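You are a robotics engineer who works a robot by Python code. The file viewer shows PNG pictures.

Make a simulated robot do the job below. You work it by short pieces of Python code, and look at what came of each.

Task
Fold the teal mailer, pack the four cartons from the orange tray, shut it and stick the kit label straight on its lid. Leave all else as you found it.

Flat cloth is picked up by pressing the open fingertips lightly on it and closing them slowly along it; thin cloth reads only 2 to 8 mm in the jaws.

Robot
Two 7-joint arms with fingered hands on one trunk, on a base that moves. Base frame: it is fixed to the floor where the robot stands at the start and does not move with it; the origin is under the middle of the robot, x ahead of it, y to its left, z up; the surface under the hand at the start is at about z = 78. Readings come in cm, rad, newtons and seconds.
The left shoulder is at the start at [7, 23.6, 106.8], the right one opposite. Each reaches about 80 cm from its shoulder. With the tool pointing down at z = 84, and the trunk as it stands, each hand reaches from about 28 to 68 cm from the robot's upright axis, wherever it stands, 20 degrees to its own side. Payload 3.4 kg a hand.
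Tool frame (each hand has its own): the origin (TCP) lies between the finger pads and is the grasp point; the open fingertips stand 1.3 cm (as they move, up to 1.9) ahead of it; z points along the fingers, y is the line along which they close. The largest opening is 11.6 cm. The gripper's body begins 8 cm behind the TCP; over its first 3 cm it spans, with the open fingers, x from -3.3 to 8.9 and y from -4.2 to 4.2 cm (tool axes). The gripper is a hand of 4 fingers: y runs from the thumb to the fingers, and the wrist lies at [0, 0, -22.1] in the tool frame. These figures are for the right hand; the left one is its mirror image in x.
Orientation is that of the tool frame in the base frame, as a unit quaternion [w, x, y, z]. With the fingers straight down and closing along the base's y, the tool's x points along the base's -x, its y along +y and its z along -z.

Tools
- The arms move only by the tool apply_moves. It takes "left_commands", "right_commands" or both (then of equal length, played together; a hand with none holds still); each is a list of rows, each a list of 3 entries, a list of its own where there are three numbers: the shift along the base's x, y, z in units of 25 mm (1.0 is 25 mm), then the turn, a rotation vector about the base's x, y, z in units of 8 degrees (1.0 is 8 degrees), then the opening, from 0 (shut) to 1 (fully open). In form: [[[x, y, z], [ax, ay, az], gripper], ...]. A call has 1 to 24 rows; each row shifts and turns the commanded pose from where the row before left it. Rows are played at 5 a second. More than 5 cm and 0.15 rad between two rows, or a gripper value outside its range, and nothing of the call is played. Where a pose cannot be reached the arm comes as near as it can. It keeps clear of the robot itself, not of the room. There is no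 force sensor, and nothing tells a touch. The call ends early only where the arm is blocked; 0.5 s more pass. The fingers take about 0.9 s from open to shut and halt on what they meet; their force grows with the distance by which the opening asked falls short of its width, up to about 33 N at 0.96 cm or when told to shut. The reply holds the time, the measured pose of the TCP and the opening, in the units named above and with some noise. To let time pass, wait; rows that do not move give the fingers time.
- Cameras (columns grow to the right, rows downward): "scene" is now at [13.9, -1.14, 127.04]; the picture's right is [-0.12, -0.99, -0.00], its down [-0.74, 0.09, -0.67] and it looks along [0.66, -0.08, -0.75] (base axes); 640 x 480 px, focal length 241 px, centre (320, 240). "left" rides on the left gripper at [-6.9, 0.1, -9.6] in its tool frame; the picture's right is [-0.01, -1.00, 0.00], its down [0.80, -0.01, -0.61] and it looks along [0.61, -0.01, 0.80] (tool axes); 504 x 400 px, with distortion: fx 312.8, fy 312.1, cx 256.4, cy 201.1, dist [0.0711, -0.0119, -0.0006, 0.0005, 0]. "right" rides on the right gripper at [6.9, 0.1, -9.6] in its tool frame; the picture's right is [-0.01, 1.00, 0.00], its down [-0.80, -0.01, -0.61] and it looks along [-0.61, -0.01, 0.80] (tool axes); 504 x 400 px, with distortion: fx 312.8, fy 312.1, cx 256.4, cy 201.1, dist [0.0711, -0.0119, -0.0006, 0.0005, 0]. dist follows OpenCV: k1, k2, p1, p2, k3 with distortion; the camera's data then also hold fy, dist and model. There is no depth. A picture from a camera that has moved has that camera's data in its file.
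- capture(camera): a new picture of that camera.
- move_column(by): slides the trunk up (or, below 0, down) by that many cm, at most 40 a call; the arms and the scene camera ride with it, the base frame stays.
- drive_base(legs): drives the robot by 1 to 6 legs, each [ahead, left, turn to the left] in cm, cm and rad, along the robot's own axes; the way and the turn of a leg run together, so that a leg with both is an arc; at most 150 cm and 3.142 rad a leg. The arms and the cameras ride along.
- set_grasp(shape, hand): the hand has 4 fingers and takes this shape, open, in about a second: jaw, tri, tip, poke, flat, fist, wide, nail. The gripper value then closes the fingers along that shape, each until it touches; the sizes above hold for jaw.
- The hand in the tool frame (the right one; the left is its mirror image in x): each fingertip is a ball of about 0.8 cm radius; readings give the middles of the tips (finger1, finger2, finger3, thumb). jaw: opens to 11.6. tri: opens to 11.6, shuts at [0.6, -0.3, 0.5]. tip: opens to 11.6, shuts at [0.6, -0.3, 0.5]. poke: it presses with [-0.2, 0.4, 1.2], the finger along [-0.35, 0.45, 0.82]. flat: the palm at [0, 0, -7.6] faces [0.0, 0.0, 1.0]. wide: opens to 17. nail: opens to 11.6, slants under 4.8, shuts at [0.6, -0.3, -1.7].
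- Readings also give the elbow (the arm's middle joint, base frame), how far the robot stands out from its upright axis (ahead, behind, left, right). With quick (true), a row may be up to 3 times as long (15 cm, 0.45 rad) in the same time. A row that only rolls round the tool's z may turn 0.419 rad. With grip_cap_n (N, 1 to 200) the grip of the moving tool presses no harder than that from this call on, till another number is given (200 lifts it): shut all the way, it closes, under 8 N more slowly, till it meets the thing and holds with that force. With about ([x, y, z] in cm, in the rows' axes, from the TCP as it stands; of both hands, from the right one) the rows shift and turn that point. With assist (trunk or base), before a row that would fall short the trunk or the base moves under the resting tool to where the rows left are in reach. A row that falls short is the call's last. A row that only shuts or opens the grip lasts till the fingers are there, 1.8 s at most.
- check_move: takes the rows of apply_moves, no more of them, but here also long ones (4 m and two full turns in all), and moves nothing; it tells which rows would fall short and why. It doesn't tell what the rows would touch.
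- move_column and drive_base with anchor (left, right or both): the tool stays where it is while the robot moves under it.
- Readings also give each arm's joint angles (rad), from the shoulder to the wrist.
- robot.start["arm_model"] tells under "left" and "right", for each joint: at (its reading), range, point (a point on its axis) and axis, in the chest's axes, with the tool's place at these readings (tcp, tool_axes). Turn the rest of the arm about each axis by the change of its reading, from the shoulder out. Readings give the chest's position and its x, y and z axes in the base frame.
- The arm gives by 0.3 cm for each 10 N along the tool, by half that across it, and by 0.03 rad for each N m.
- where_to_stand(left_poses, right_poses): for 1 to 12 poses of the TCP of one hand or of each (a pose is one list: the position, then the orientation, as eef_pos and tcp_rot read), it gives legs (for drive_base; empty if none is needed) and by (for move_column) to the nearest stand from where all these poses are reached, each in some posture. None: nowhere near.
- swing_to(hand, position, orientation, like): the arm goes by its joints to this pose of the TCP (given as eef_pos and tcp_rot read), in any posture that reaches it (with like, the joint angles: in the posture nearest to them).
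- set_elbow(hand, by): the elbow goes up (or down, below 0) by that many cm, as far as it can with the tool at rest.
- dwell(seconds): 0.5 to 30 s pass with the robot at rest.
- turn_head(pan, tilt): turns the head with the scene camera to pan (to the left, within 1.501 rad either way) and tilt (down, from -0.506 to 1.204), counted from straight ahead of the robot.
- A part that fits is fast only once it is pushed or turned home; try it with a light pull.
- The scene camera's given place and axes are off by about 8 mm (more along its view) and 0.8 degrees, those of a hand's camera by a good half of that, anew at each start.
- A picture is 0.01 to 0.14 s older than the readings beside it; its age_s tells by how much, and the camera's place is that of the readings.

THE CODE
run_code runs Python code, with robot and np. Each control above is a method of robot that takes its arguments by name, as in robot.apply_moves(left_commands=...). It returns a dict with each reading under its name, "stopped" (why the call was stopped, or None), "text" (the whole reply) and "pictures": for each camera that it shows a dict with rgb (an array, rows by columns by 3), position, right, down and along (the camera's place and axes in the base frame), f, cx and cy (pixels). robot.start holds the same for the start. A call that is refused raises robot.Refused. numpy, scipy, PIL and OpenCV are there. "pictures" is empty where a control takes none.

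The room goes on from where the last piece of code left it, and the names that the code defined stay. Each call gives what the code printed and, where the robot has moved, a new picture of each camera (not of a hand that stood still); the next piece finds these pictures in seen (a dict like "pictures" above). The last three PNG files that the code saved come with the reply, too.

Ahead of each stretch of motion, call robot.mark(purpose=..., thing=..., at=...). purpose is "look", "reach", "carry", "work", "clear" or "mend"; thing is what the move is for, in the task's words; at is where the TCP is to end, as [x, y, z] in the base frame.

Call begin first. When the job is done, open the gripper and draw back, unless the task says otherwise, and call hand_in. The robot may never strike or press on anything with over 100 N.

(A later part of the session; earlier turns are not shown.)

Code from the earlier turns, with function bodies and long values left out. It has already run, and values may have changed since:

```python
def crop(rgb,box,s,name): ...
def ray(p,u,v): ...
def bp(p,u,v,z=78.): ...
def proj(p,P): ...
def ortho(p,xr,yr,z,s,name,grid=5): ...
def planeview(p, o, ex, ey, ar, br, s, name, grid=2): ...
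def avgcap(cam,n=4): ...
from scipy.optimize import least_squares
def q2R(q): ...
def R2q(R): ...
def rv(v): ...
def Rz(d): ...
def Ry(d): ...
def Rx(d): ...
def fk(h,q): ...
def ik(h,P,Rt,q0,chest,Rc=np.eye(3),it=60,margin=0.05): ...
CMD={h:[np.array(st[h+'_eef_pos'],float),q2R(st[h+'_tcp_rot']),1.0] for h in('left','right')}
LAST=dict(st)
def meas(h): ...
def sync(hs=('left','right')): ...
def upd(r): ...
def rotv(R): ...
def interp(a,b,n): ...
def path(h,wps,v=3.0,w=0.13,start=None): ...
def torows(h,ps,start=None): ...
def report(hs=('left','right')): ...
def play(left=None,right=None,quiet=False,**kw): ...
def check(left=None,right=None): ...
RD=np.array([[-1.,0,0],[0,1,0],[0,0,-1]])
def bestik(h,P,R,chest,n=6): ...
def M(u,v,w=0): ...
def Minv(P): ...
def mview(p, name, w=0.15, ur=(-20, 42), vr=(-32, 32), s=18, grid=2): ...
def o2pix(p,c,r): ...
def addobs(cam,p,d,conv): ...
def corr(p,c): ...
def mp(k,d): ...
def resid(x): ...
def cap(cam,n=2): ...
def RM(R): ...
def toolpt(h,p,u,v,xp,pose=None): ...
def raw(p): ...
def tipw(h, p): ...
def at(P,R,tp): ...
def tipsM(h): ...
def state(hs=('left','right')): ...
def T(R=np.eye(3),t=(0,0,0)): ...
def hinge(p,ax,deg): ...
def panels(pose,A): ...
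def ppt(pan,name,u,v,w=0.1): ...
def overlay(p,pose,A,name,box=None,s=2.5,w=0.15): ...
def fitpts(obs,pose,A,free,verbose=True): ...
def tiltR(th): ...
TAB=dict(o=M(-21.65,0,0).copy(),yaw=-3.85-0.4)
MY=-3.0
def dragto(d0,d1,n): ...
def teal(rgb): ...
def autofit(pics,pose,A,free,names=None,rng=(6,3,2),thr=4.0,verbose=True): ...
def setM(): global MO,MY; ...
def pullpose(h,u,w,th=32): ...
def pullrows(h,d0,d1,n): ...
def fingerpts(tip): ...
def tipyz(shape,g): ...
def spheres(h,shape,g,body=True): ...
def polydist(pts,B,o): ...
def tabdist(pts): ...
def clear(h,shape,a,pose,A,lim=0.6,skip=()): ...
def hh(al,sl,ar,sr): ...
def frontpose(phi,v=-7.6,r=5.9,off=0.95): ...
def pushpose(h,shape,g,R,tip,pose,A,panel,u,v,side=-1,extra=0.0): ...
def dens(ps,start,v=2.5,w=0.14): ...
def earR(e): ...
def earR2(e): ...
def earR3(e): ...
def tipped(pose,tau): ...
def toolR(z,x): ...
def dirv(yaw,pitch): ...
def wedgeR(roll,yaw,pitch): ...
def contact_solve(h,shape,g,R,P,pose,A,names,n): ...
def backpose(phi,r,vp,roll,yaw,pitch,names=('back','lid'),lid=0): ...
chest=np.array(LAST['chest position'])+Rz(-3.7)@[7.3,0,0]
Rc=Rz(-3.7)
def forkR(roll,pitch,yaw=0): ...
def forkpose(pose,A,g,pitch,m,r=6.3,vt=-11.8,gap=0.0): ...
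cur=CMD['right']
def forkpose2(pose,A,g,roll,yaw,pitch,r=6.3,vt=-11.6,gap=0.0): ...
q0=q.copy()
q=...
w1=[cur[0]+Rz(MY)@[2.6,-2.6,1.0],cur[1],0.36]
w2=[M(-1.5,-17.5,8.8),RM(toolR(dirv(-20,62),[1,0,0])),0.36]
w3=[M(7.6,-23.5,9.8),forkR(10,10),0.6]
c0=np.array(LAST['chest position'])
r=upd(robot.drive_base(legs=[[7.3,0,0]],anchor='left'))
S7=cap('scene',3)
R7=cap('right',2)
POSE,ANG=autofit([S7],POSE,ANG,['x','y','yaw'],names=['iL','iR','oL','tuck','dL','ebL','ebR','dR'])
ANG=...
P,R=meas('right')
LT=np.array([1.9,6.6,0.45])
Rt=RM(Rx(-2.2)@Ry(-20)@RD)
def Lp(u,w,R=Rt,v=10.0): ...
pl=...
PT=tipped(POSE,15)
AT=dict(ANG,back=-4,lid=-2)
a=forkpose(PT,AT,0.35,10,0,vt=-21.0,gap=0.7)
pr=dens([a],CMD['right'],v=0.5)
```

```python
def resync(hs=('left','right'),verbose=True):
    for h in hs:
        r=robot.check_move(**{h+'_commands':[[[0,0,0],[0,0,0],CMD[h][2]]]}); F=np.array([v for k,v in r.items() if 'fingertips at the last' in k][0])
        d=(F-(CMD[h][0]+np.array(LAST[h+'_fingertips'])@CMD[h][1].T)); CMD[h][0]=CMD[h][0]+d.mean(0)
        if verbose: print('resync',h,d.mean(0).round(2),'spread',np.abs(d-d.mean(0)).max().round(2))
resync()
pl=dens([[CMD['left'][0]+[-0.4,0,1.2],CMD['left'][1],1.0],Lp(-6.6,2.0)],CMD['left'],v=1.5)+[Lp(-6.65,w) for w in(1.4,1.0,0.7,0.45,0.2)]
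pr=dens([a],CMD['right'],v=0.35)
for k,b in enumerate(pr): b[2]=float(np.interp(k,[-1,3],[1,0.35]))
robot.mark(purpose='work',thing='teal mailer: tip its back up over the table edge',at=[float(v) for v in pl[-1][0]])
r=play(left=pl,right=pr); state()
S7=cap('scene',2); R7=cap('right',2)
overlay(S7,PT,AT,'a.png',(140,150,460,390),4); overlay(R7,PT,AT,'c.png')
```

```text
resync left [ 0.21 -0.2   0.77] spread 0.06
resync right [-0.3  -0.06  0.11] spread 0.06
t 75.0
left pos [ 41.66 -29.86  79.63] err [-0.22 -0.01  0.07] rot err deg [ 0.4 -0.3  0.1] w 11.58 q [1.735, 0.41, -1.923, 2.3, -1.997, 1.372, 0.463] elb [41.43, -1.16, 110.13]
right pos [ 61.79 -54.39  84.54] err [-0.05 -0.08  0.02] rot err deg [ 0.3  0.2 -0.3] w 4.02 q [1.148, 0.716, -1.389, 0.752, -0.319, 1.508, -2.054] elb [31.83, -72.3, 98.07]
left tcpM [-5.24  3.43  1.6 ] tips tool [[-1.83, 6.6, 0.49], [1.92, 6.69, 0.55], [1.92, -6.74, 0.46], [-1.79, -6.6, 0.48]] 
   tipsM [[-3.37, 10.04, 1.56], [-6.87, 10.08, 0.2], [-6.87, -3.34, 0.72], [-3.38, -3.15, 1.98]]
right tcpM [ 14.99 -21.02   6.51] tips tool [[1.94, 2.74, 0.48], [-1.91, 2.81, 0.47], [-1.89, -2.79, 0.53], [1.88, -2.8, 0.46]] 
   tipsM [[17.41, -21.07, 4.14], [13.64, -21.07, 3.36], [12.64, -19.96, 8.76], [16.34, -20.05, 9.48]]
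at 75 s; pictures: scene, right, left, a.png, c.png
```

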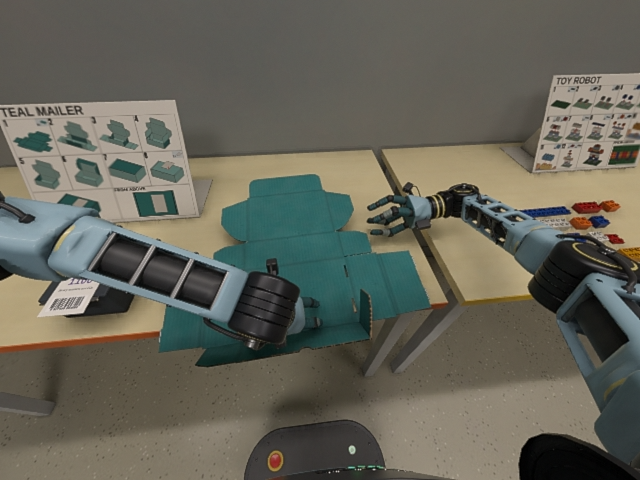

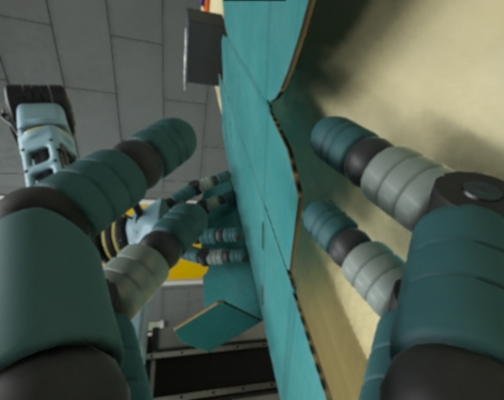

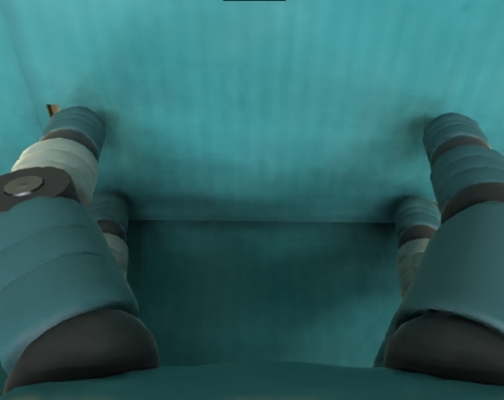

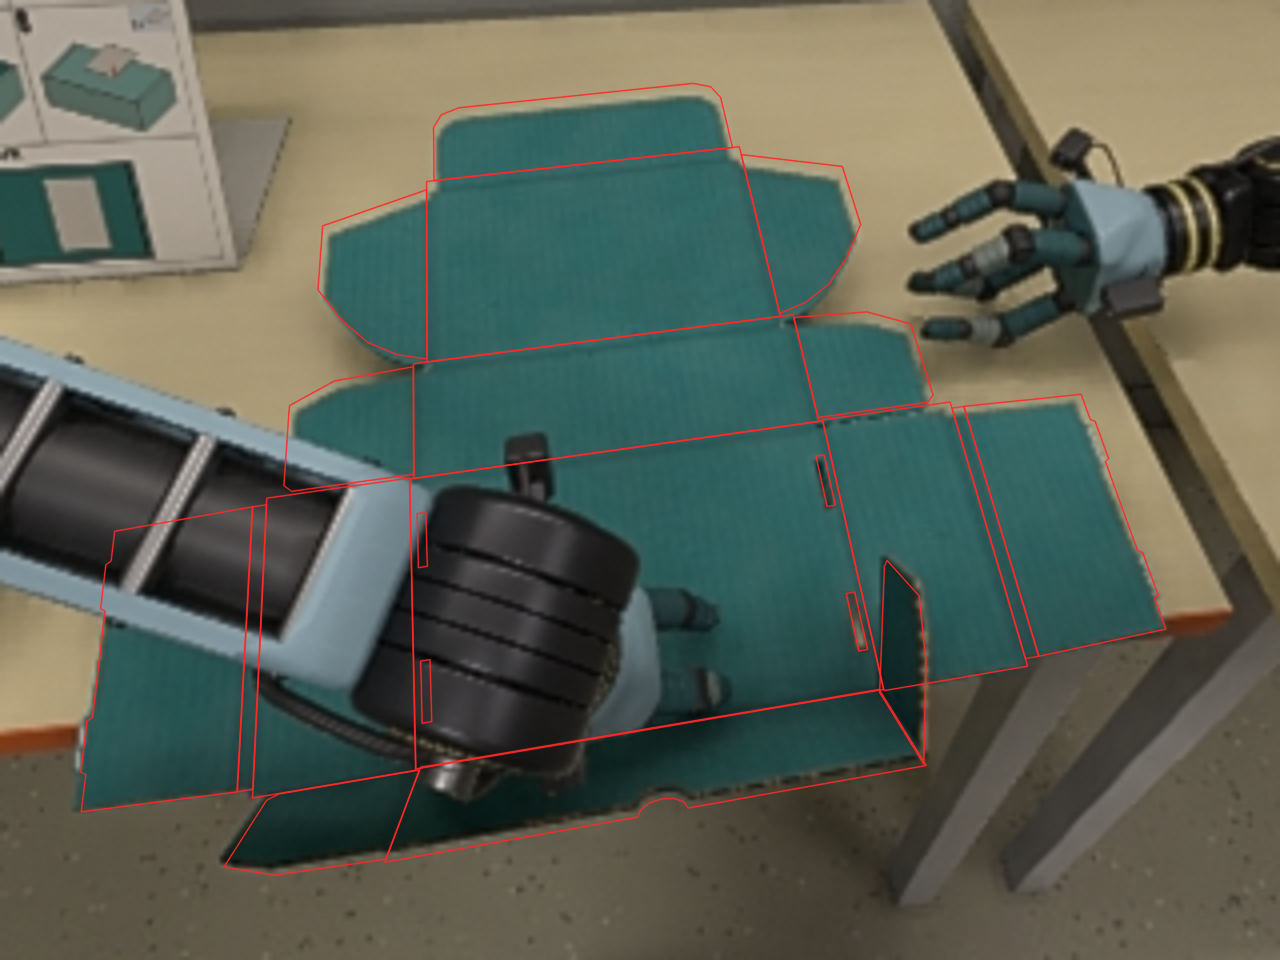

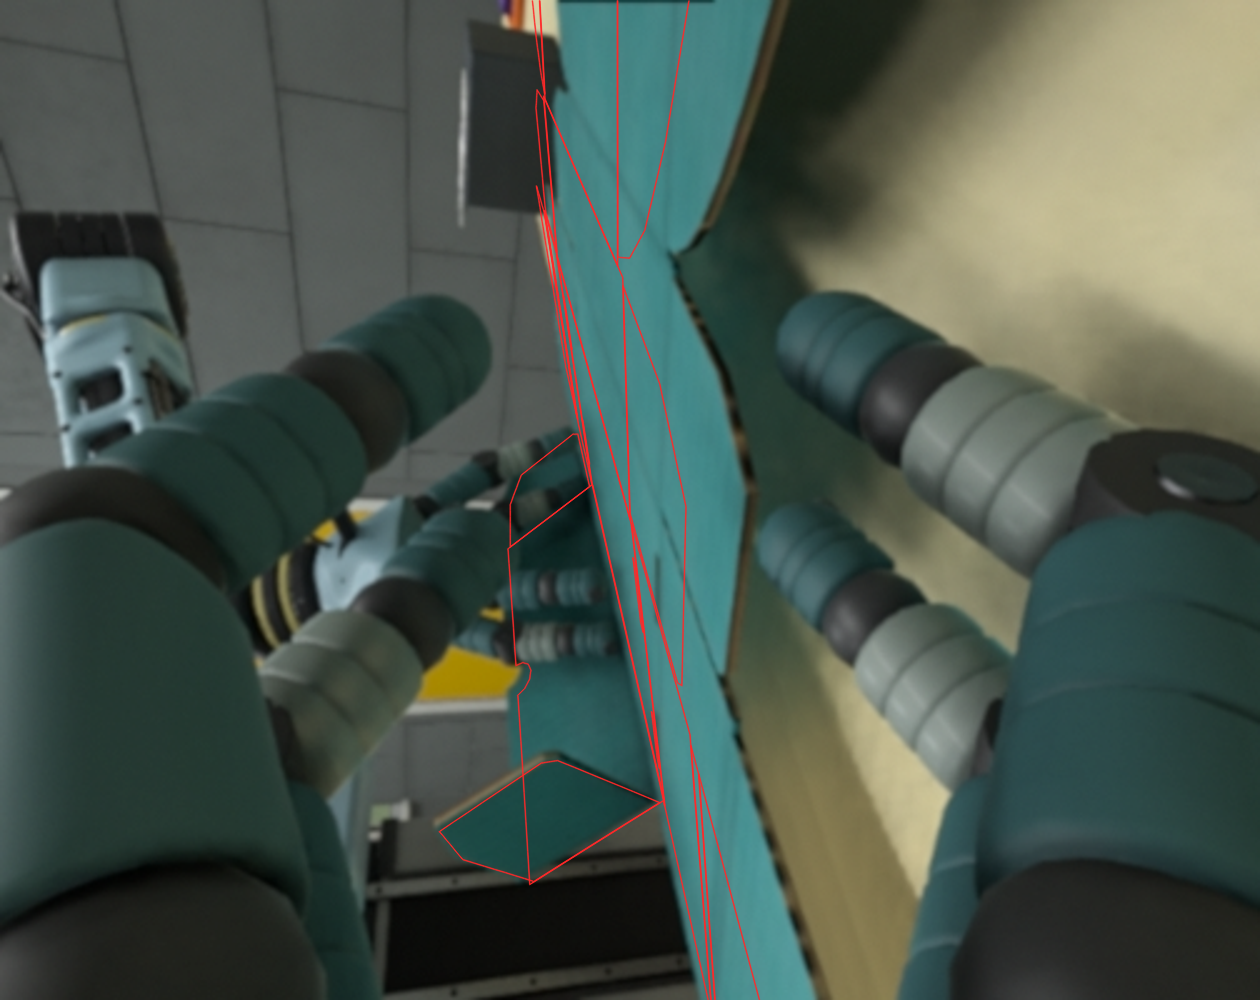

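```python
obs=[(R7,'ebR',13.58,-19.04,752/2.5,487/2.5),(R7,'back',15.3,-11.6,676/2.5,258/2.5),(R7,'ebR',8.2,-19.0,728/2.5,678/2.5),(R7,'base',7.72,-12.0,665/2.5,520/2.5),(R7,'front',-15.38,-11.82,531/2.5,883/2.5),
(S7,'dR',27.39,-17.85,140+838/4-.4,150+180/4-.4),(S7,'dL',27.39,17.85,140+327/4-.4,150+238/4-.4),(S7,'iR',7.09,-28.01,140+1075/4-.4,150+402/4-.4),(S7,'iR',-7.09,-28.01,140+1163/4-.4,150+628/4-.4),(S7,'iL',-7.09,28.01,140+77/4-.4,150+808/4-.4),(S7,'tuck',37.4,0,140+572/4-.4,150+108/4-.4)]
def f(z):
    po=POSE.copy(); po[[0,1,3]]+=z[3:6]; pan=panels(tipped(po,z[0]),dict(ANG,back=z[1],lid=z[2],ebR=z[6]))
    return np.r_[np.concatenate([proj(p,ppt(pan,k,u,v))[0]-[a_,b_] for p,k,u,v,a_,b_ in obs]),z[3:6]*2,z[6]*0.3]
s=least_squares(f,[13,-4,-2,0,0,0,0],loss='soft_l1'); print(s.x.round(2),s.fun.round(1),np.sqrt(np.diag(np.linalg.inv(s.jac.T@s.jac))).round(2))
POSE[[0,1,3]]+=s.x[3:6]; PT=tipped(POSE,s.x[0]); AT=dict(ANG,back=s.x[1],lid=s.x[2]); setM()
pr=[forkpose(PT,AT,0.35,10,0,vt=v,gap=g) for v,g in[(-20,0.35),(-18.5,0.3),(-17,0.3),(-15.5,0.2),(-14,0.1),(-12.8,0.0),(-11.8,0.0)]]
for a in pr: print(Minv(a[0]).round(2),clear('right','jaw',a,PT,AT,lim=0.8))
overlay(R7,PT,AT,'c.png')
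```

```text
[10.53 -2.02  0.14  0.11 -0.07  0.22  0.43] [ 0.4  0.5 -0.2  2.5 -0.5 -0.6 -0.  -2.7 -5.7 -0.6  0.  -0.4  0.3 -0.2 -0.3 -0.8  0.6 -0.9  0.7  0.6  1.4  0.1  0.2 -0.1  0.4  0.1] [0.29 0.81 1.2  0.1  0.09 0.18 0.55]
[ 15.34 -19.95   5.46] {'ebR': (0.75, 'f-+_0'), 'table': (0.05, 'f-+_5')}
[ 15.33 -18.45   5.49] {'ebR': (0.33, 'f-+_0'), 'table': (0.08, 'f-+_5')}
[ 15.34 -16.95   5.47] {'ebR': (0.32, 'f-+_0'), 'table': (0.06, 'f-+_5')}
[ 15.32 -15.45   5.55] {'ebR': (0.22, 'f-+_0'), 'dR': (0.3, 'f++_0'), 'table': (0.14, 'f-+_5')}
[ 15.31 -13.95   5.63] {'ebR': (0.12, 'f-+_0'), 'dR': (0.13, 'f++_0'), 'table': (0.22, 'f-+_5')}
[ 15.3  -12.75   5.71] {'back': (0.44, 'f-+_0'), 'ebR': (0.02, 'f-+_0'), 'dR': (0.03, 'f++_0'), 'table': (0.3, 'f-+_5')}
[ 15.3  -11.75   5.7 ] {'back': (0.02, 'f-+_0'), 'lid': (0.32, 'f++_0'), 'ebR': (-0.49, 'f-+_8'), 'dR': (0.03, 'f++_0'), 'table': (0.29, 'f-+_5')}
at 75 s; pictures: c.png
```

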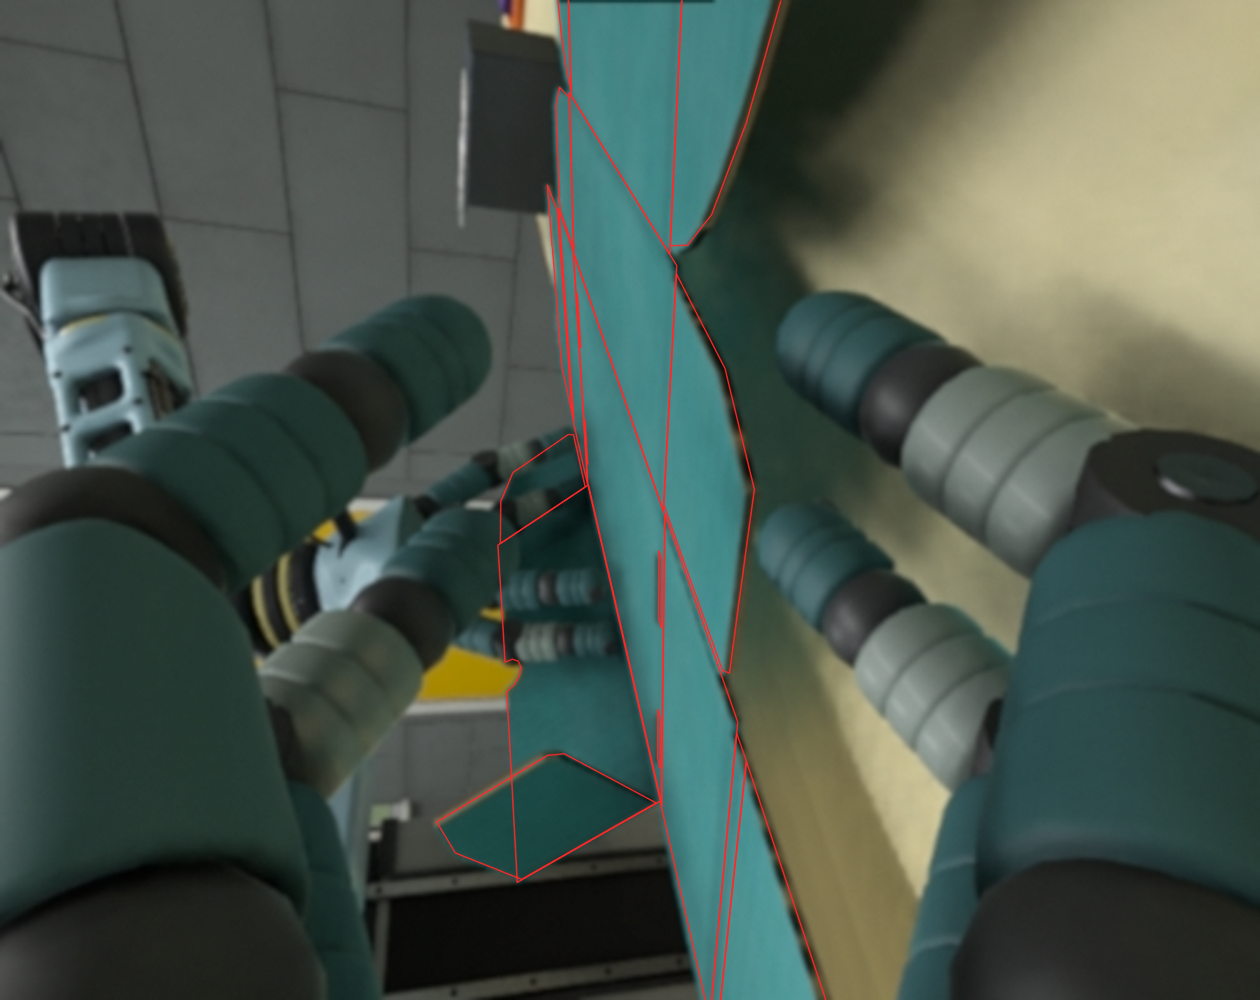

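```python
PT=tipped(POSE,15.3)
pl=[[CMD['left'][0]+[0,0,-0.25*k/2],CMD['left'][1],1.0] for k in(1,2)]
a0=forkpose(PT,AT,0.35,10,0,vt=-20.8,gap=0.9)
pr=[a0,a0,a0]+[forkpose(PT,AT,0.35,10,0,vt=v,gap=g) for v,g in[(-19.5,0.9),(-18,0.9),(-16.5,0.8),(-15,0.7),(-13.7,0.5),(-12.6,0.3),(-11.7,0.1)]]
for a in pr[2:]: print(Minv(a[0]).round(2),clear('right','jaw',a,PT,AT,lim=0.8))
for tilt in(26,32):
  R=RM(Ry(-tilt)@RD); a=Lp(-0.7,0.97,R)
  print(tilt,[(phi,clear('left','jaw',a,POSE,dict(ANG,back=phi),skip=['base','oL'],lim=2.5)) for phi in(100,108)])
robot.mark(purpose='reach',thing='back wall of the teal mailer',at=[float(v) for v in pr[-1][0]])
r=play(left=pl,right=pr); state()
R7=cap('right',1); overlay(R7,PT,AT,'c.png')
```

```text
[ 14.94 -20.73   6.72] {}
[ 14.94 -19.43   6.7 ] {}
[ 14.94 -17.93   6.67] {}
[ 14.93 -16.42   6.74] {}
[ 14.91 -14.92   6.8 ] {'ebR': (0.72, 'f-+_0'), 'dR': (0.73, 'f++_0')}
[ 14.86 -13.62   6.97] {'ebR': (0.52, 'f-+_0'), 'dR': (0.53, 'f++_0')}
[ 14.82 -12.52   7.15] {'back': (0.55, 'f-+_0'), 'ebR': (0.06, 'f-+_8'), 'dR': (0.33, 'f++_0')}
[ 14.78 -11.61   7.32] {'back': (0.12, 'f-+_0'), 'lid': (0.34, 'f++_0'), 'ebR': (-0.43, 'f-+_8'), 'dR': (0.13, 'f++_0')}
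26 [(100, {'lid': (0.47, 'cam'), 'table': (0.11, 'f++_0')}), (108, {'lid': (-1.66, 'cam'), 'table': (0.11, 'f++_0')})]
32 [(100, {'lid': (1.86, 'cam'), 'table': (0.11, 'f++_0')}), (108, {'lid': (-0.37, 'cam'), 'table': (0.11, 'f++_0')})]
t 77.5
left pos [ 41.76 -29.85  79.48] err [-0.12 -0.    0.17] rot err deg [ 0.2 -0.3  0.1] w 11.58 q [1.731, 0.41, -1.929, 2.3, -2.007, 1.37, 0.464] elb [41.69, -1.02, 109.98]
right pos [ 61.83 -44.98  85.27] err [ 0.06  0.02 -0.08] rot err deg [0.  0.1 0.1] w 4.02 q [1.126, 0.709, -1.368, 1.052, -0.363, 1.22, -1.998] elb [31.81, -71.92, 97.66]
left tcpM [-5.24  3.53  1.45] tips tool [[-1.83, 6.6, 0.49], [1.92, 6.69, 0.55], [1.92, -6.74, 0.46], [-1.79, -6.6, 0.48]] 
   tipsM [[-3.34, 10.13, 1.4], [-6.84, 10.18, 0.04], [-6.89, -3.24, 0.58], [-3.41, -3.06, 1.85]]
right tcpM [ 14.83 -11.6    7.24] tips tool [[1.94, 2.74, 0.48], [-1.91, 2.81, 0.47], [-1.89, -2.79, 0.53], [1.88, -2.8, 0.46]] 
   tipsM [[17.35, -11.64, 4.97], [13.62, -11.68, 4.03], [12.39, -10.55, 9.38], [16.06, -10.6, 10.26]]
at 77 s; pictures: scene, right, c.png
```

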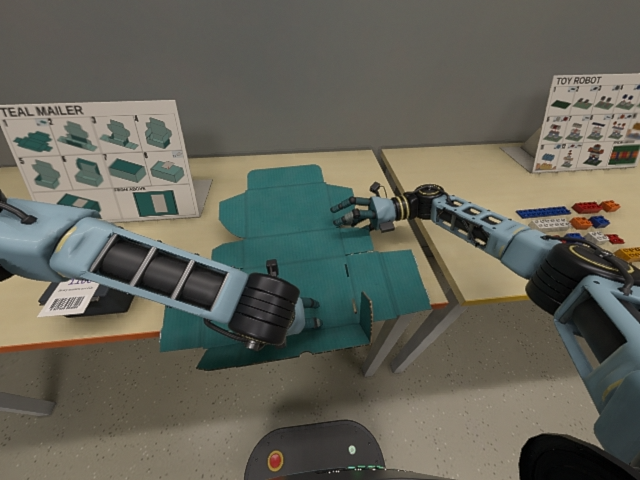

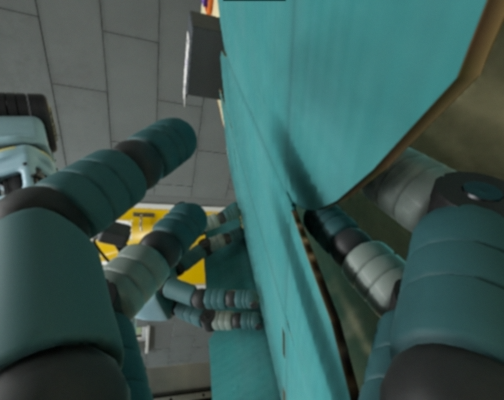

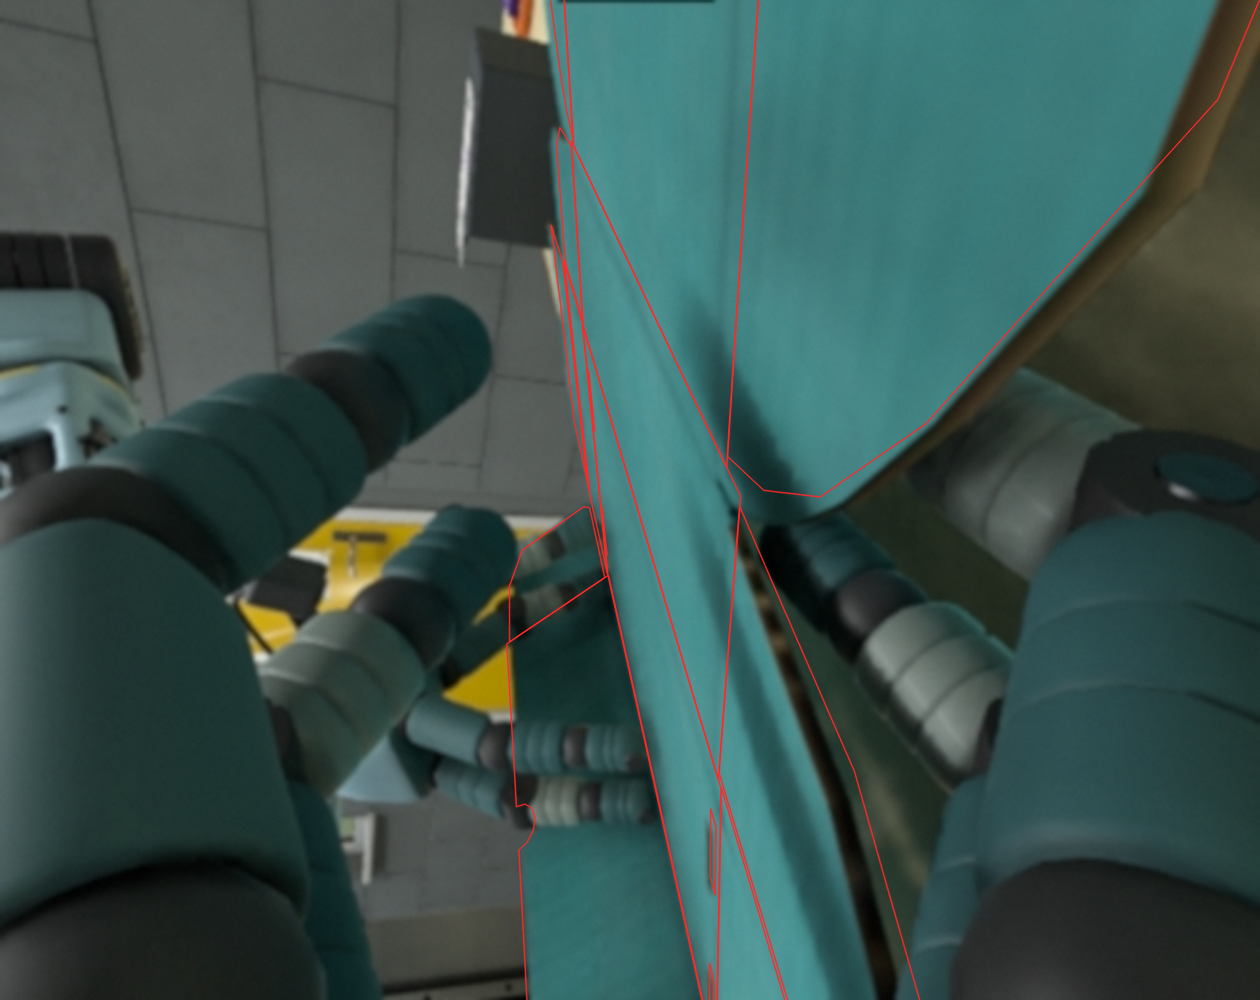

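```python
R32=RM(Ry(-31)@RD)
def fk1(phi):
    return forkpose2(POSE,dict(ANG,back=phi),float(np.interp(phi,[30,100],[.35,.5])),np.interp(phi,[30,50,75,100],[24,37,50,60]),np.interp(phi,[40,100],[0,5]),10,vt=-11.5)
pl=[Lp(-6.6,0.7),Lp(-6.4,1.4)]+dens([Lp(-4,2.6,RM(Rx(-1)@Ry(-25)@RD)),Lp(-0.8,2.9,R32)],Lp(-6.4,1.4),v=1.7)+[Lp(-0.7,w,R32) for w in(2.2,1.6,1.1,0.7,0.4,0.15)]
a=fk1(42)
n0=len(pl)-6
pr=[CMD['right']]*n0+interp(CMD['right'],a,5)
check(left=pl,right=pr)
robot.mark(purpose='work',thing='back wall of the teal mailer',at=[float(v) for v in a[0]])
r=play(left=pl,right=pr); state()
S7=cap('scene',2); R7=cap('right',1)
A=dict(ANG,back=42); overlay(S7,POSE,A,'a.png',(140,130,460,390),4); overlay(R7,POSE,A,'c.png')
```

```text
left 12 rows: every row is in reach
left fingertips at the last pose, as now bent (base frame): [[49.5, -23.4, 80.1], [46.3, -23.4, 78.1], [46.3, -36.7, 78.1], [49.5, -36.6, 80.0]]
right 11 rows: every row is in reach
right fingertips at the last pose, as now bent (base frame): [[63.1, -44.9, 83.7], [59.9, -44.9, 81.7], [56.9, -43.9, 86.4], [60.2, -43.9, 88.4]]
t 80.4
left pos [ 47.73 -30.24  80.3 ] err [ 0.03 -0.26  0.76] rot err deg [-0.2  0.  -0.2] w 11.55 q [1.772, 0.368, -1.99, 2.204, -2.15, 1.379, 0.452] elb [41.37, -2.29, 110.74]
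right pos [ 60.04 -44.94  85.06] err [-0.01 -0.09 -0.16] rot err deg [0.2 0.2 0.1] w 4.42 q [1.033, 0.798, -1.304, 1.216, -0.353, 1.119, -2.332] elb [29.64, -74.05, 96.57]
left tcpM [0.73 3.14 2.27] tips tool [[-1.83, 6.6, 0.49], [1.85, 6.79, 0.43], [1.88, -6.66, 0.42], [-1.79, -6.6, 0.48]] 
   tipsM [[2.57, 9.74, 2.77], [-0.61, 9.93, 0.93], [-0.68, -3.52, 0.96], [2.49, -3.46, 2.8]]
right tcpM [ 13.04 -11.56   7.03] tips tool [[1.87, 3.01, 0.4], [-1.92, 3.2, 0.48], [-1.92, -2.93, 0.55], [1.91, -2.97, 0.43]] 
   tipsM [[16.22, -11.67, 5.42], [13.1, -11.63, 3.27], [9.94, -10.52, 8.41], [13.18, -10.63, 10.46]]
at 81 s; pictures: scene, right, left, a.png, c.png
```

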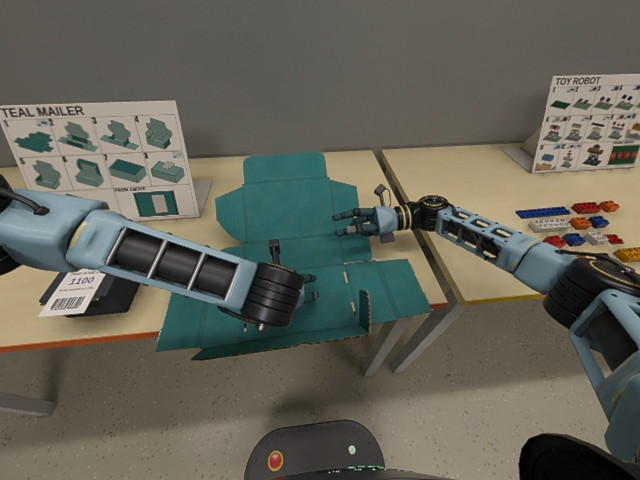

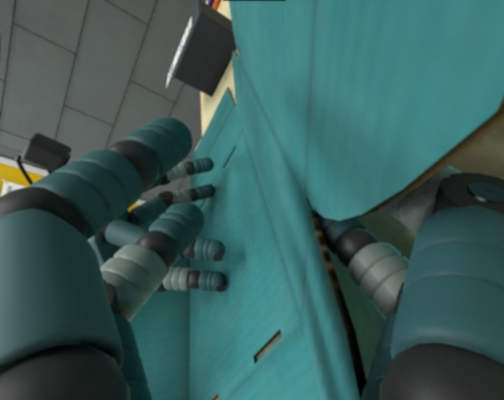

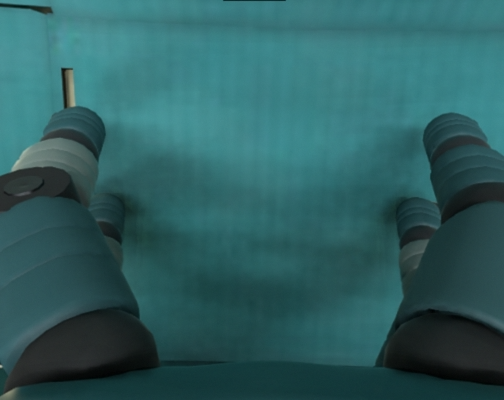

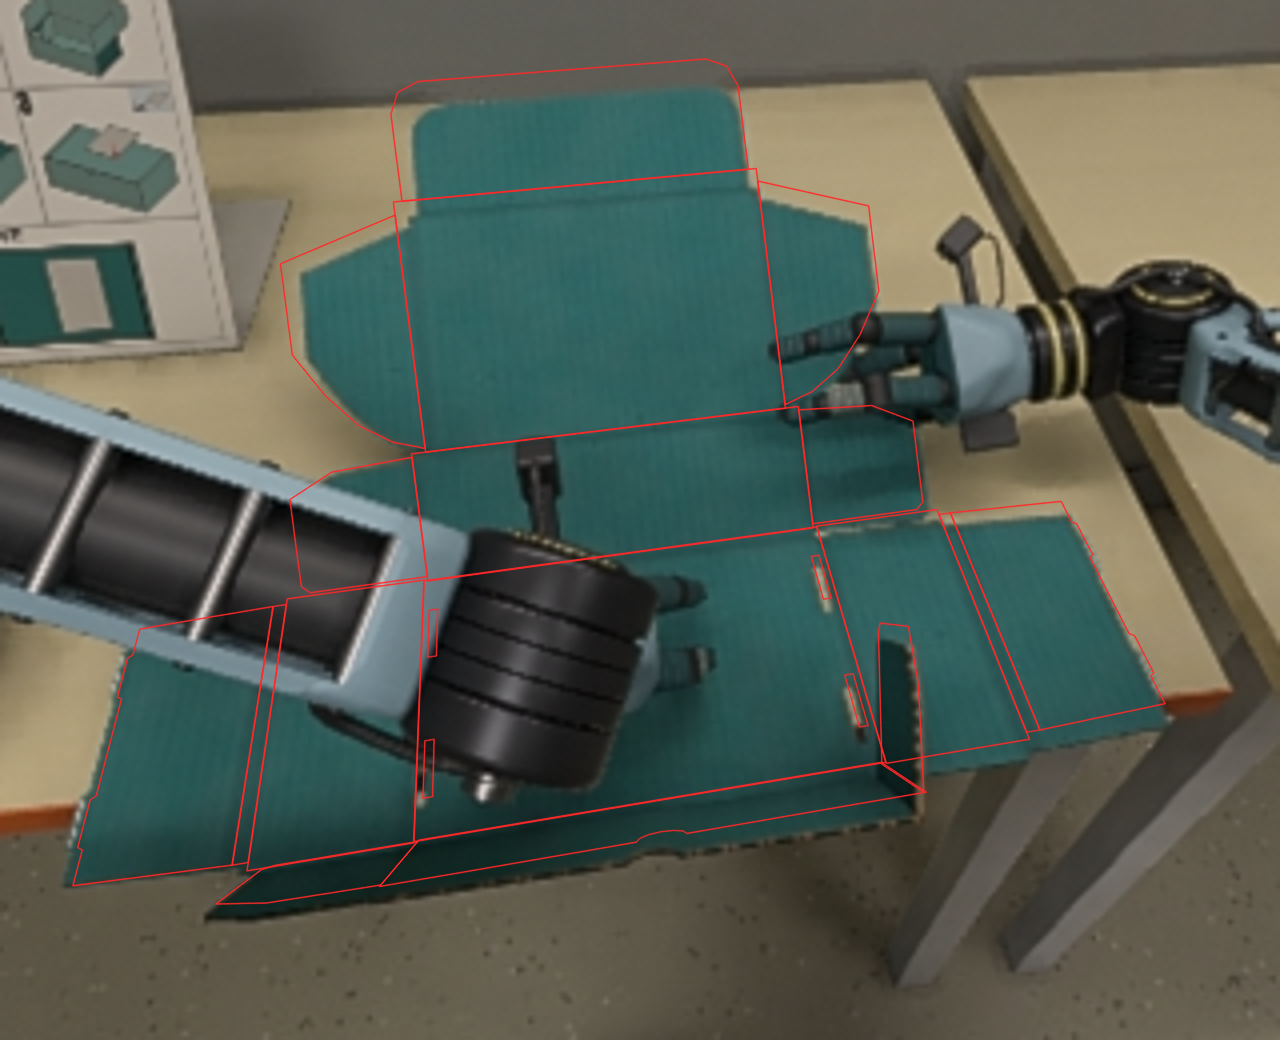

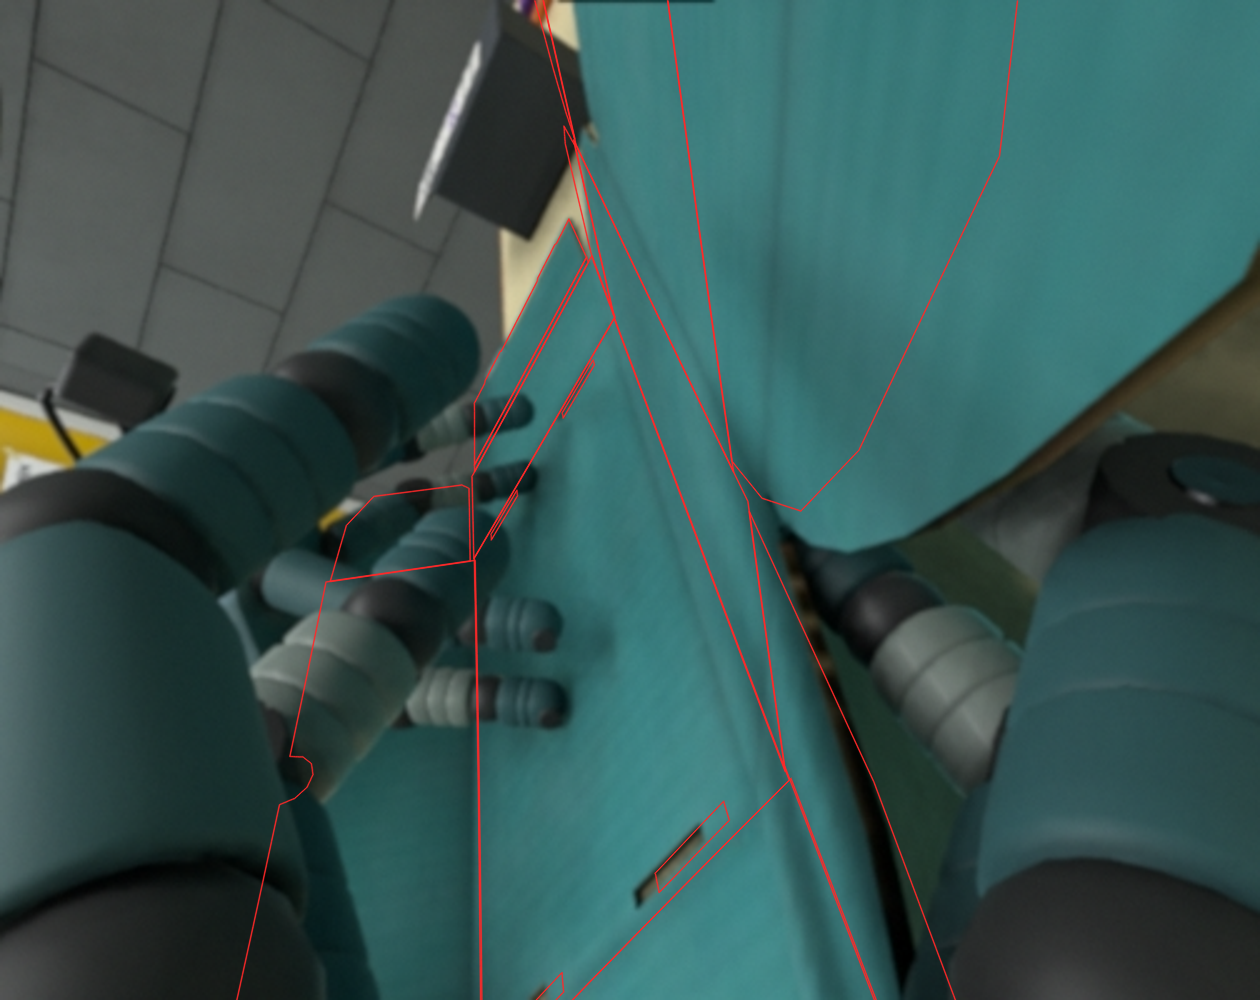

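```python
def so(p,box,s): return lambda k,u,v,a,b:(p,k,u,v,box[0]+(a+.5)/s-.5,box[1]+(b+.5)/s-.5)
o=so(S7,(140,130),4); o2=so(R7,(0,0),2.5)
POSE,ANG=fitpts([o('iL',-7.09,28.01,66,885),o('iR',-7.09,-28.01,1167,722),o('iR',7.09,-28.01,1067,515),o('dR',27.39,-17.85,866,225),o('dL',27.39,17.85,301,275),o('front',-15.38,-11.82,918,818),o('efL',-13.58,19.04,207,918),o('base',4.05,-11.44,824,590),o2('base',4.05,-11.44,670,866),o2('back',15.3,-11.7,790,535)],POSE,dict(ANG,back=36),['x','y','yaw','back','lid','front']); setM()
print(Minv(TAB['o']))
HOLDm=[*meas('left'),1.0]
for phi in(96,100,104): print(phi,clear('left','jaw',HOLDm,POSE,dict(ANG,back=phi,lid=0),skip=['base','oL'],lim=2.5),hh(HOLDm,'jaw',fk1(phi),'jaw'))
```

```text
{'x': (46.34, 0.08), 'y': (-33.23, 0.06), 'yaw': (-1.33, 0.2), 'back': (33.04, 0.53), 'lid': (2.74, 2.35), 'front': (55.66, 1.32)} res [ 0.   0.5  0.8  1.2  0.5  0.6  0.6  0.4 -0.1  0.1  1.4  0.4 -0.5 -0.7 -0.2 -0.   0.5  0.1 -0.1 -0.6]
[-4.247  0.116  0.   ]
96 {'lid': (2.07, 'cam'), 'table': (0.02, 'f++_0')} (6.5, 'f--_5', 'f--_0')
100 {'lid': (1.0, 'cam'), 'table': (0.02, 'f++_0')} (6.3, 'f--_5', 'f--_0')
104 {'lid': (-0.09, 'cam'), 'table': (0.02, 'f++_0')} (6.3, 'f--_5', 'f--_0')
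at 81 s; pictures: none, as the robot has not moved
```

```python
def fk1(phi):
    return forkpose2(POSE,dict(ANG,back=phi),float(np.interp(phi,[30,100],[.35,.5])),np.interp(phi,[30,50,75,100],[24,37,50,60]),np.interp(phi,[40,100],[0,5]),10,r=6.2,vt=-11.3)
pr=dens([fk1(p) for p in np.linspace(46,103,8)],CMD['right'])
robot.mark(purpose='work',thing='back wall of the teal mailer',at=[float(v) for v in pr[-1][0]])
r=play(right=pr); state()
S7=cap('scene',2); R7=cap('right',1)
A=dict(ANG,back=100,lid=0); overlay(S7,POSE,A,'a.png',(140,70,460,390),3.5); overlay(R7,POSE,A,'c.png')
```

```text
t 82.9
right pos [ 50.99 -44.42  88.04] err [-0.09 -0.09  0.13] rot err deg [ 0.3 -0.2 -0.1] w 5.77 q [0.876, 1.148, -1.206, 1.798, -0.36, 0.855, -2.763] elb [21.48, -79.8, 98.62]
left tcpM [1.18 3.06 2.34] tips tool [[-1.83, 6.6, 0.49], [1.87, 6.7, 0.35], [1.88, -6.65, 0.39], [-1.79, -6.6, 0.48]] 
   tipsM [[2.94, 9.67, 2.86], [-0.31, 9.75, 1.08], [-0.18, -3.6, 1.04], [3.02, -3.53, 2.85]]
right tcpM [  4.91 -11.08  10.01] tips tool [[1.89, 3.6, 0.43], [-1.9, 3.8, 0.47], [-1.86, -3.63, 0.43], [1.9, -3.59, 0.42]] 
   tipsM [[8.99, -11.13, 9.8], [7.24, -11.43, 6.44], [0.91, -10.18, 10.13], [2.85, -9.89, 13.33]]
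at 83 s; pictures: scene, right, a.png, c.png
```

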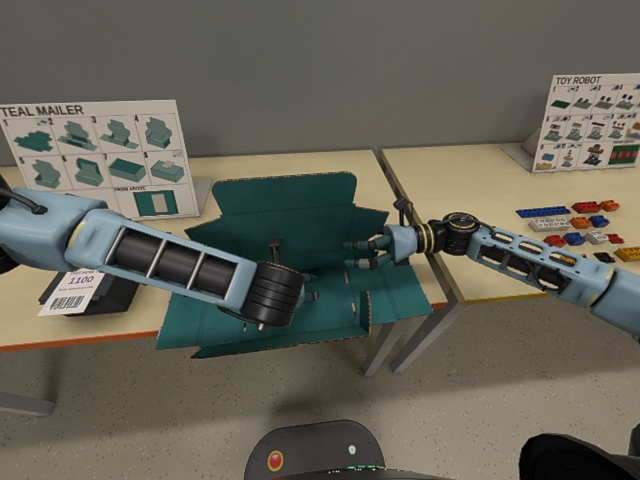

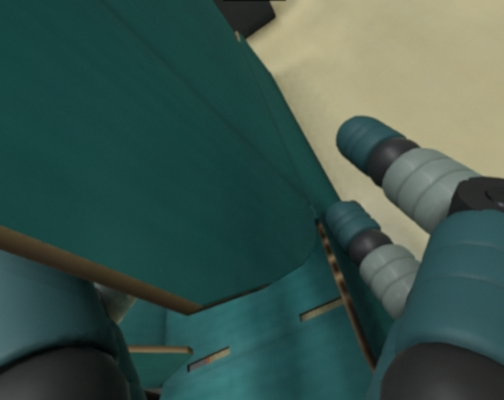

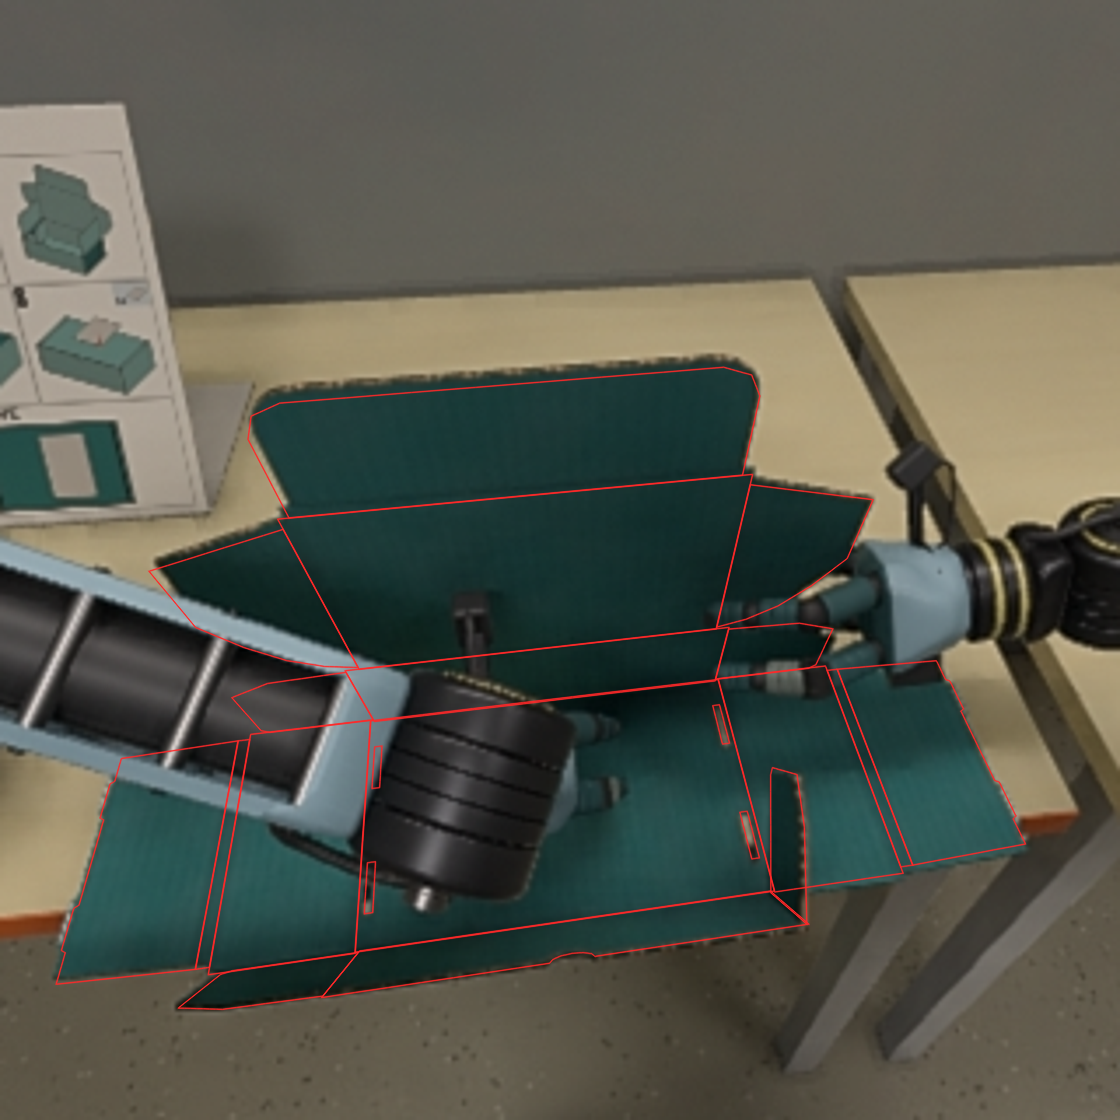

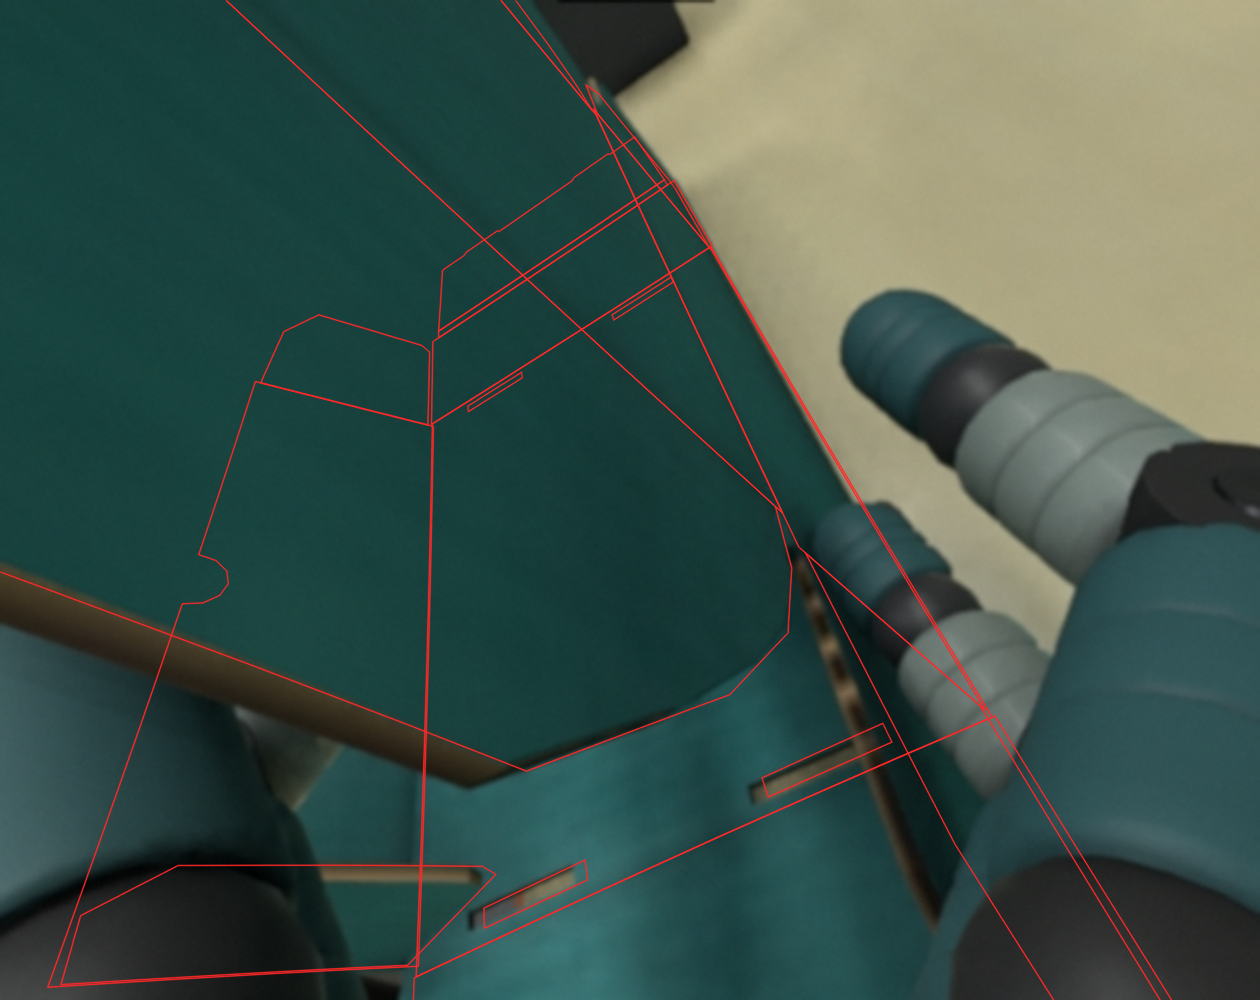

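```python
o=so(S7,(140,70),3.5); o2=so(R7,(0,0),2.5)
POSE,A=fitpts([o('iL',-7.09,28.01,57,981),o('iR',-7.09,-28.01,1027,850),o('iR',7.09,-28.01,940,665),o('dR',27.39,-17.85,872,497),o('dL',27.39,17.85,155,561),o('front',-15.38,-11.82,806,927),o('efL',-13.58,19.04,178,1006),o2('base',-4.05,-11.44,523,897),o2('base',5.6,-11.44,865,745),o2('back',15.3,-11.7,800,560),o('tuck',37.4,0,505,371)],POSE,dict(ANG,back=98),['x','y','yaw','back','lid','front']); setM(); ANG['front']=A['front']; ANG['lid']=0
chest=np.array(LAST['chest position'])
def contacts(h,shape,a,pose,A,names):
    c,r,lab=spheres(h,shape,a[2]); W=a[0]+c@a[1].T; pan=panels(pose,A); out=[]
    for k in names:
        d=polydist(W,*pan[k])-r; i=d.argmin(); B=pan[k][0]
        if d[i]<0.25: out.append((k,lab[i],((W[i]-B[:3,3])@B[:3,:3])[:2].round(1).tolist()))
    return out
def pushR(roll,yaw,pitch):
    return RM(toolR(dirv(yaw,pitch),[np.cos(np.radians(roll)),0,np.sin(np.radians(roll))]))
def bp2(phi,r,vt,roll,yaw,pitch,names=('back','lid')):
    A=dict(ANG,back=phi); R=pushR(roll,yaw,pitch); f=np.radians(phi); n=Rz(MY)@np.array([-np.sin(f),0,np.cos(f)])
    c,r_,lab=spheres('right','jaw',0); idx=[i for i,l in enumerate(lab) if l.endswith('_0')]; i=max(idx,key=lambda i:(c[i]@R.T)@n)
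    P=M(7.72+r*np.cos(f),vt,0.1+r*np.sin(f))-R@c[i]
    return contact_solve('right','jaw',0,R,P,POSE,A,names,n),A
KEY=[(50,9.5,-7.5,-25,5,20),(50,9.5,-7.5,-10,5,25),(50,9.5,-7.5,-35,8,15),(62,8.5,-7,-20,10,24),(75,7.5,-5,-10,15,30),(90,6.8,-2,0,20,40),(105,6.6,1,0,20,52),(120,6.6,2,0,10,62),(140,6.6,2,0,-10,68),(160,6.6,2,0,-20,70)]
q=np.array([1.1,0.7,-1.37,1.05,-0.36,1.2,-1.5])
for k in KEY:
    a,A=bp2(*k); q,ep,er,pts=ik('right',a[0],a[1],q,chest,Rc)
    print(k[0],Minv(a[0]).round(1),clear('right','jaw',a,POSE,A,lim=0.8,skip=['back','lid']),contacts('right','jaw',a,POSE,A,['back','lid']),round(ep,2),q.round(2),'wr',Minv(pts[5]).round(0))
```

```text
{'x': (46.11, 0.07), 'y': (-33.27, 0.05), 'yaw': (-2.11, 0.2), 'back': (97.69, 0.77), 'lid': (0.99, 1.1), 'front': (57.4, 1.2)} res [-0.3  0.1  0.4  1.   0.3  0.6  0.6 -0.4 -0.5 -0.4  0.5  0.3 -0.7 -0.4 -0.1  1.1  3.6 -0.1 -0.9 -4.6  0.9  0.2]
50 [17.2 -8.4  4.5] {'dR': (-1.22, 'palm'), 'table': (0.74, 'f++_5')} [('lid', 'f--_6', [21.3, -11.3])] 0.0 [ 1.22  0.51 -1.48  0.81 -0.46  1.3  -1.32] wr [ 19. -29.  12.]
50 [18.2 -8.3  4.4] {'dR': (-1.55, 'palm')} [('lid', 'f--_6', [21.3, -10.9])] 0.0 [ 1.26  0.47 -1.49  0.77 -0.55  1.3  -1.51] wr [ 20. -28.  14.]
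50 [16.2 -8.3  4.8] {'ebR': (0.48, 'f-+_8'), 'dR': (-0.73, 'palm'), 'table': (0.67, 'f++_5')} [('lid', 'f--_5', [21.3, -10.6])] 0.0 [ 1.2   0.47 -1.47  0.73 -0.39  1.41 -1.21] wr [ 19. -29.  11.]
62 [14.8 -7.8  5.7] {'dR': (-0.7, 'palm')} [('lid', 'f--_6', [20.9, -10.3])] 0.0 [ 1.28  0.57 -1.52  0.97 -0.52  1.29 -1.31] wr [ 18. -28.  15.]
75 [12.4 -5.6  6.2] {'ebR': (0.64, 'f-+_6'), 'dR': (-1.07, 'box')} [('back', 'f--_0', [15.2, -5.0]), ('lid', 'f--_5', [20.0, -6.8])] 0.0 [ 1.34  0.59 -1.56  1.12 -0.62  1.26 -1.32] wr [ 17. -24.  17.]
90 [10.6 -2.5  6.3] {'dR': (0.76, 'box')} [('back', 'f-+_0', [13.3, -3.1]), ('lid', 'f--_1', [15.5, -2.2])] 0.0 [ 1.44  0.53 -1.63  1.22 -0.75  1.22 -1.25] wr [ 16. -18.  21.]
105 [8.9 1.6 7.3] {} [('back', 'f-+_0', [14.3, 1.0])] 0.0 [ 1.59  0.44 -1.74  1.36 -0.89  1.13 -0.94] wr [ 14. -11.  25.]
120 [7.1 2.5 6.9] {} [('back', 'f-+_0', [14.3, 2.0])] 0.0 [ 1.73  0.43 -1.85  1.57 -1.06  1.   -0.66] wr [ 9. -8. 27.]
140 [5.1 2.5 5.9] {} [('back', 'f-+_0', [14.3, 2.0])] 0.0 [ 1.87  0.41 -1.97  1.78 -1.27  0.87 -0.35] wr [ 4. -6. 26.]
160 [3.7 2.5 4.2] {} [('back', 'f-+_0', [14.3, 2.0])] 0.0 [ 1.91  0.37 -2.05  1.86 -1.39  0.81 -0.19] wr [ 1. -5. 25.]
at 83 s; pictures: none, as the robot has not moved
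```

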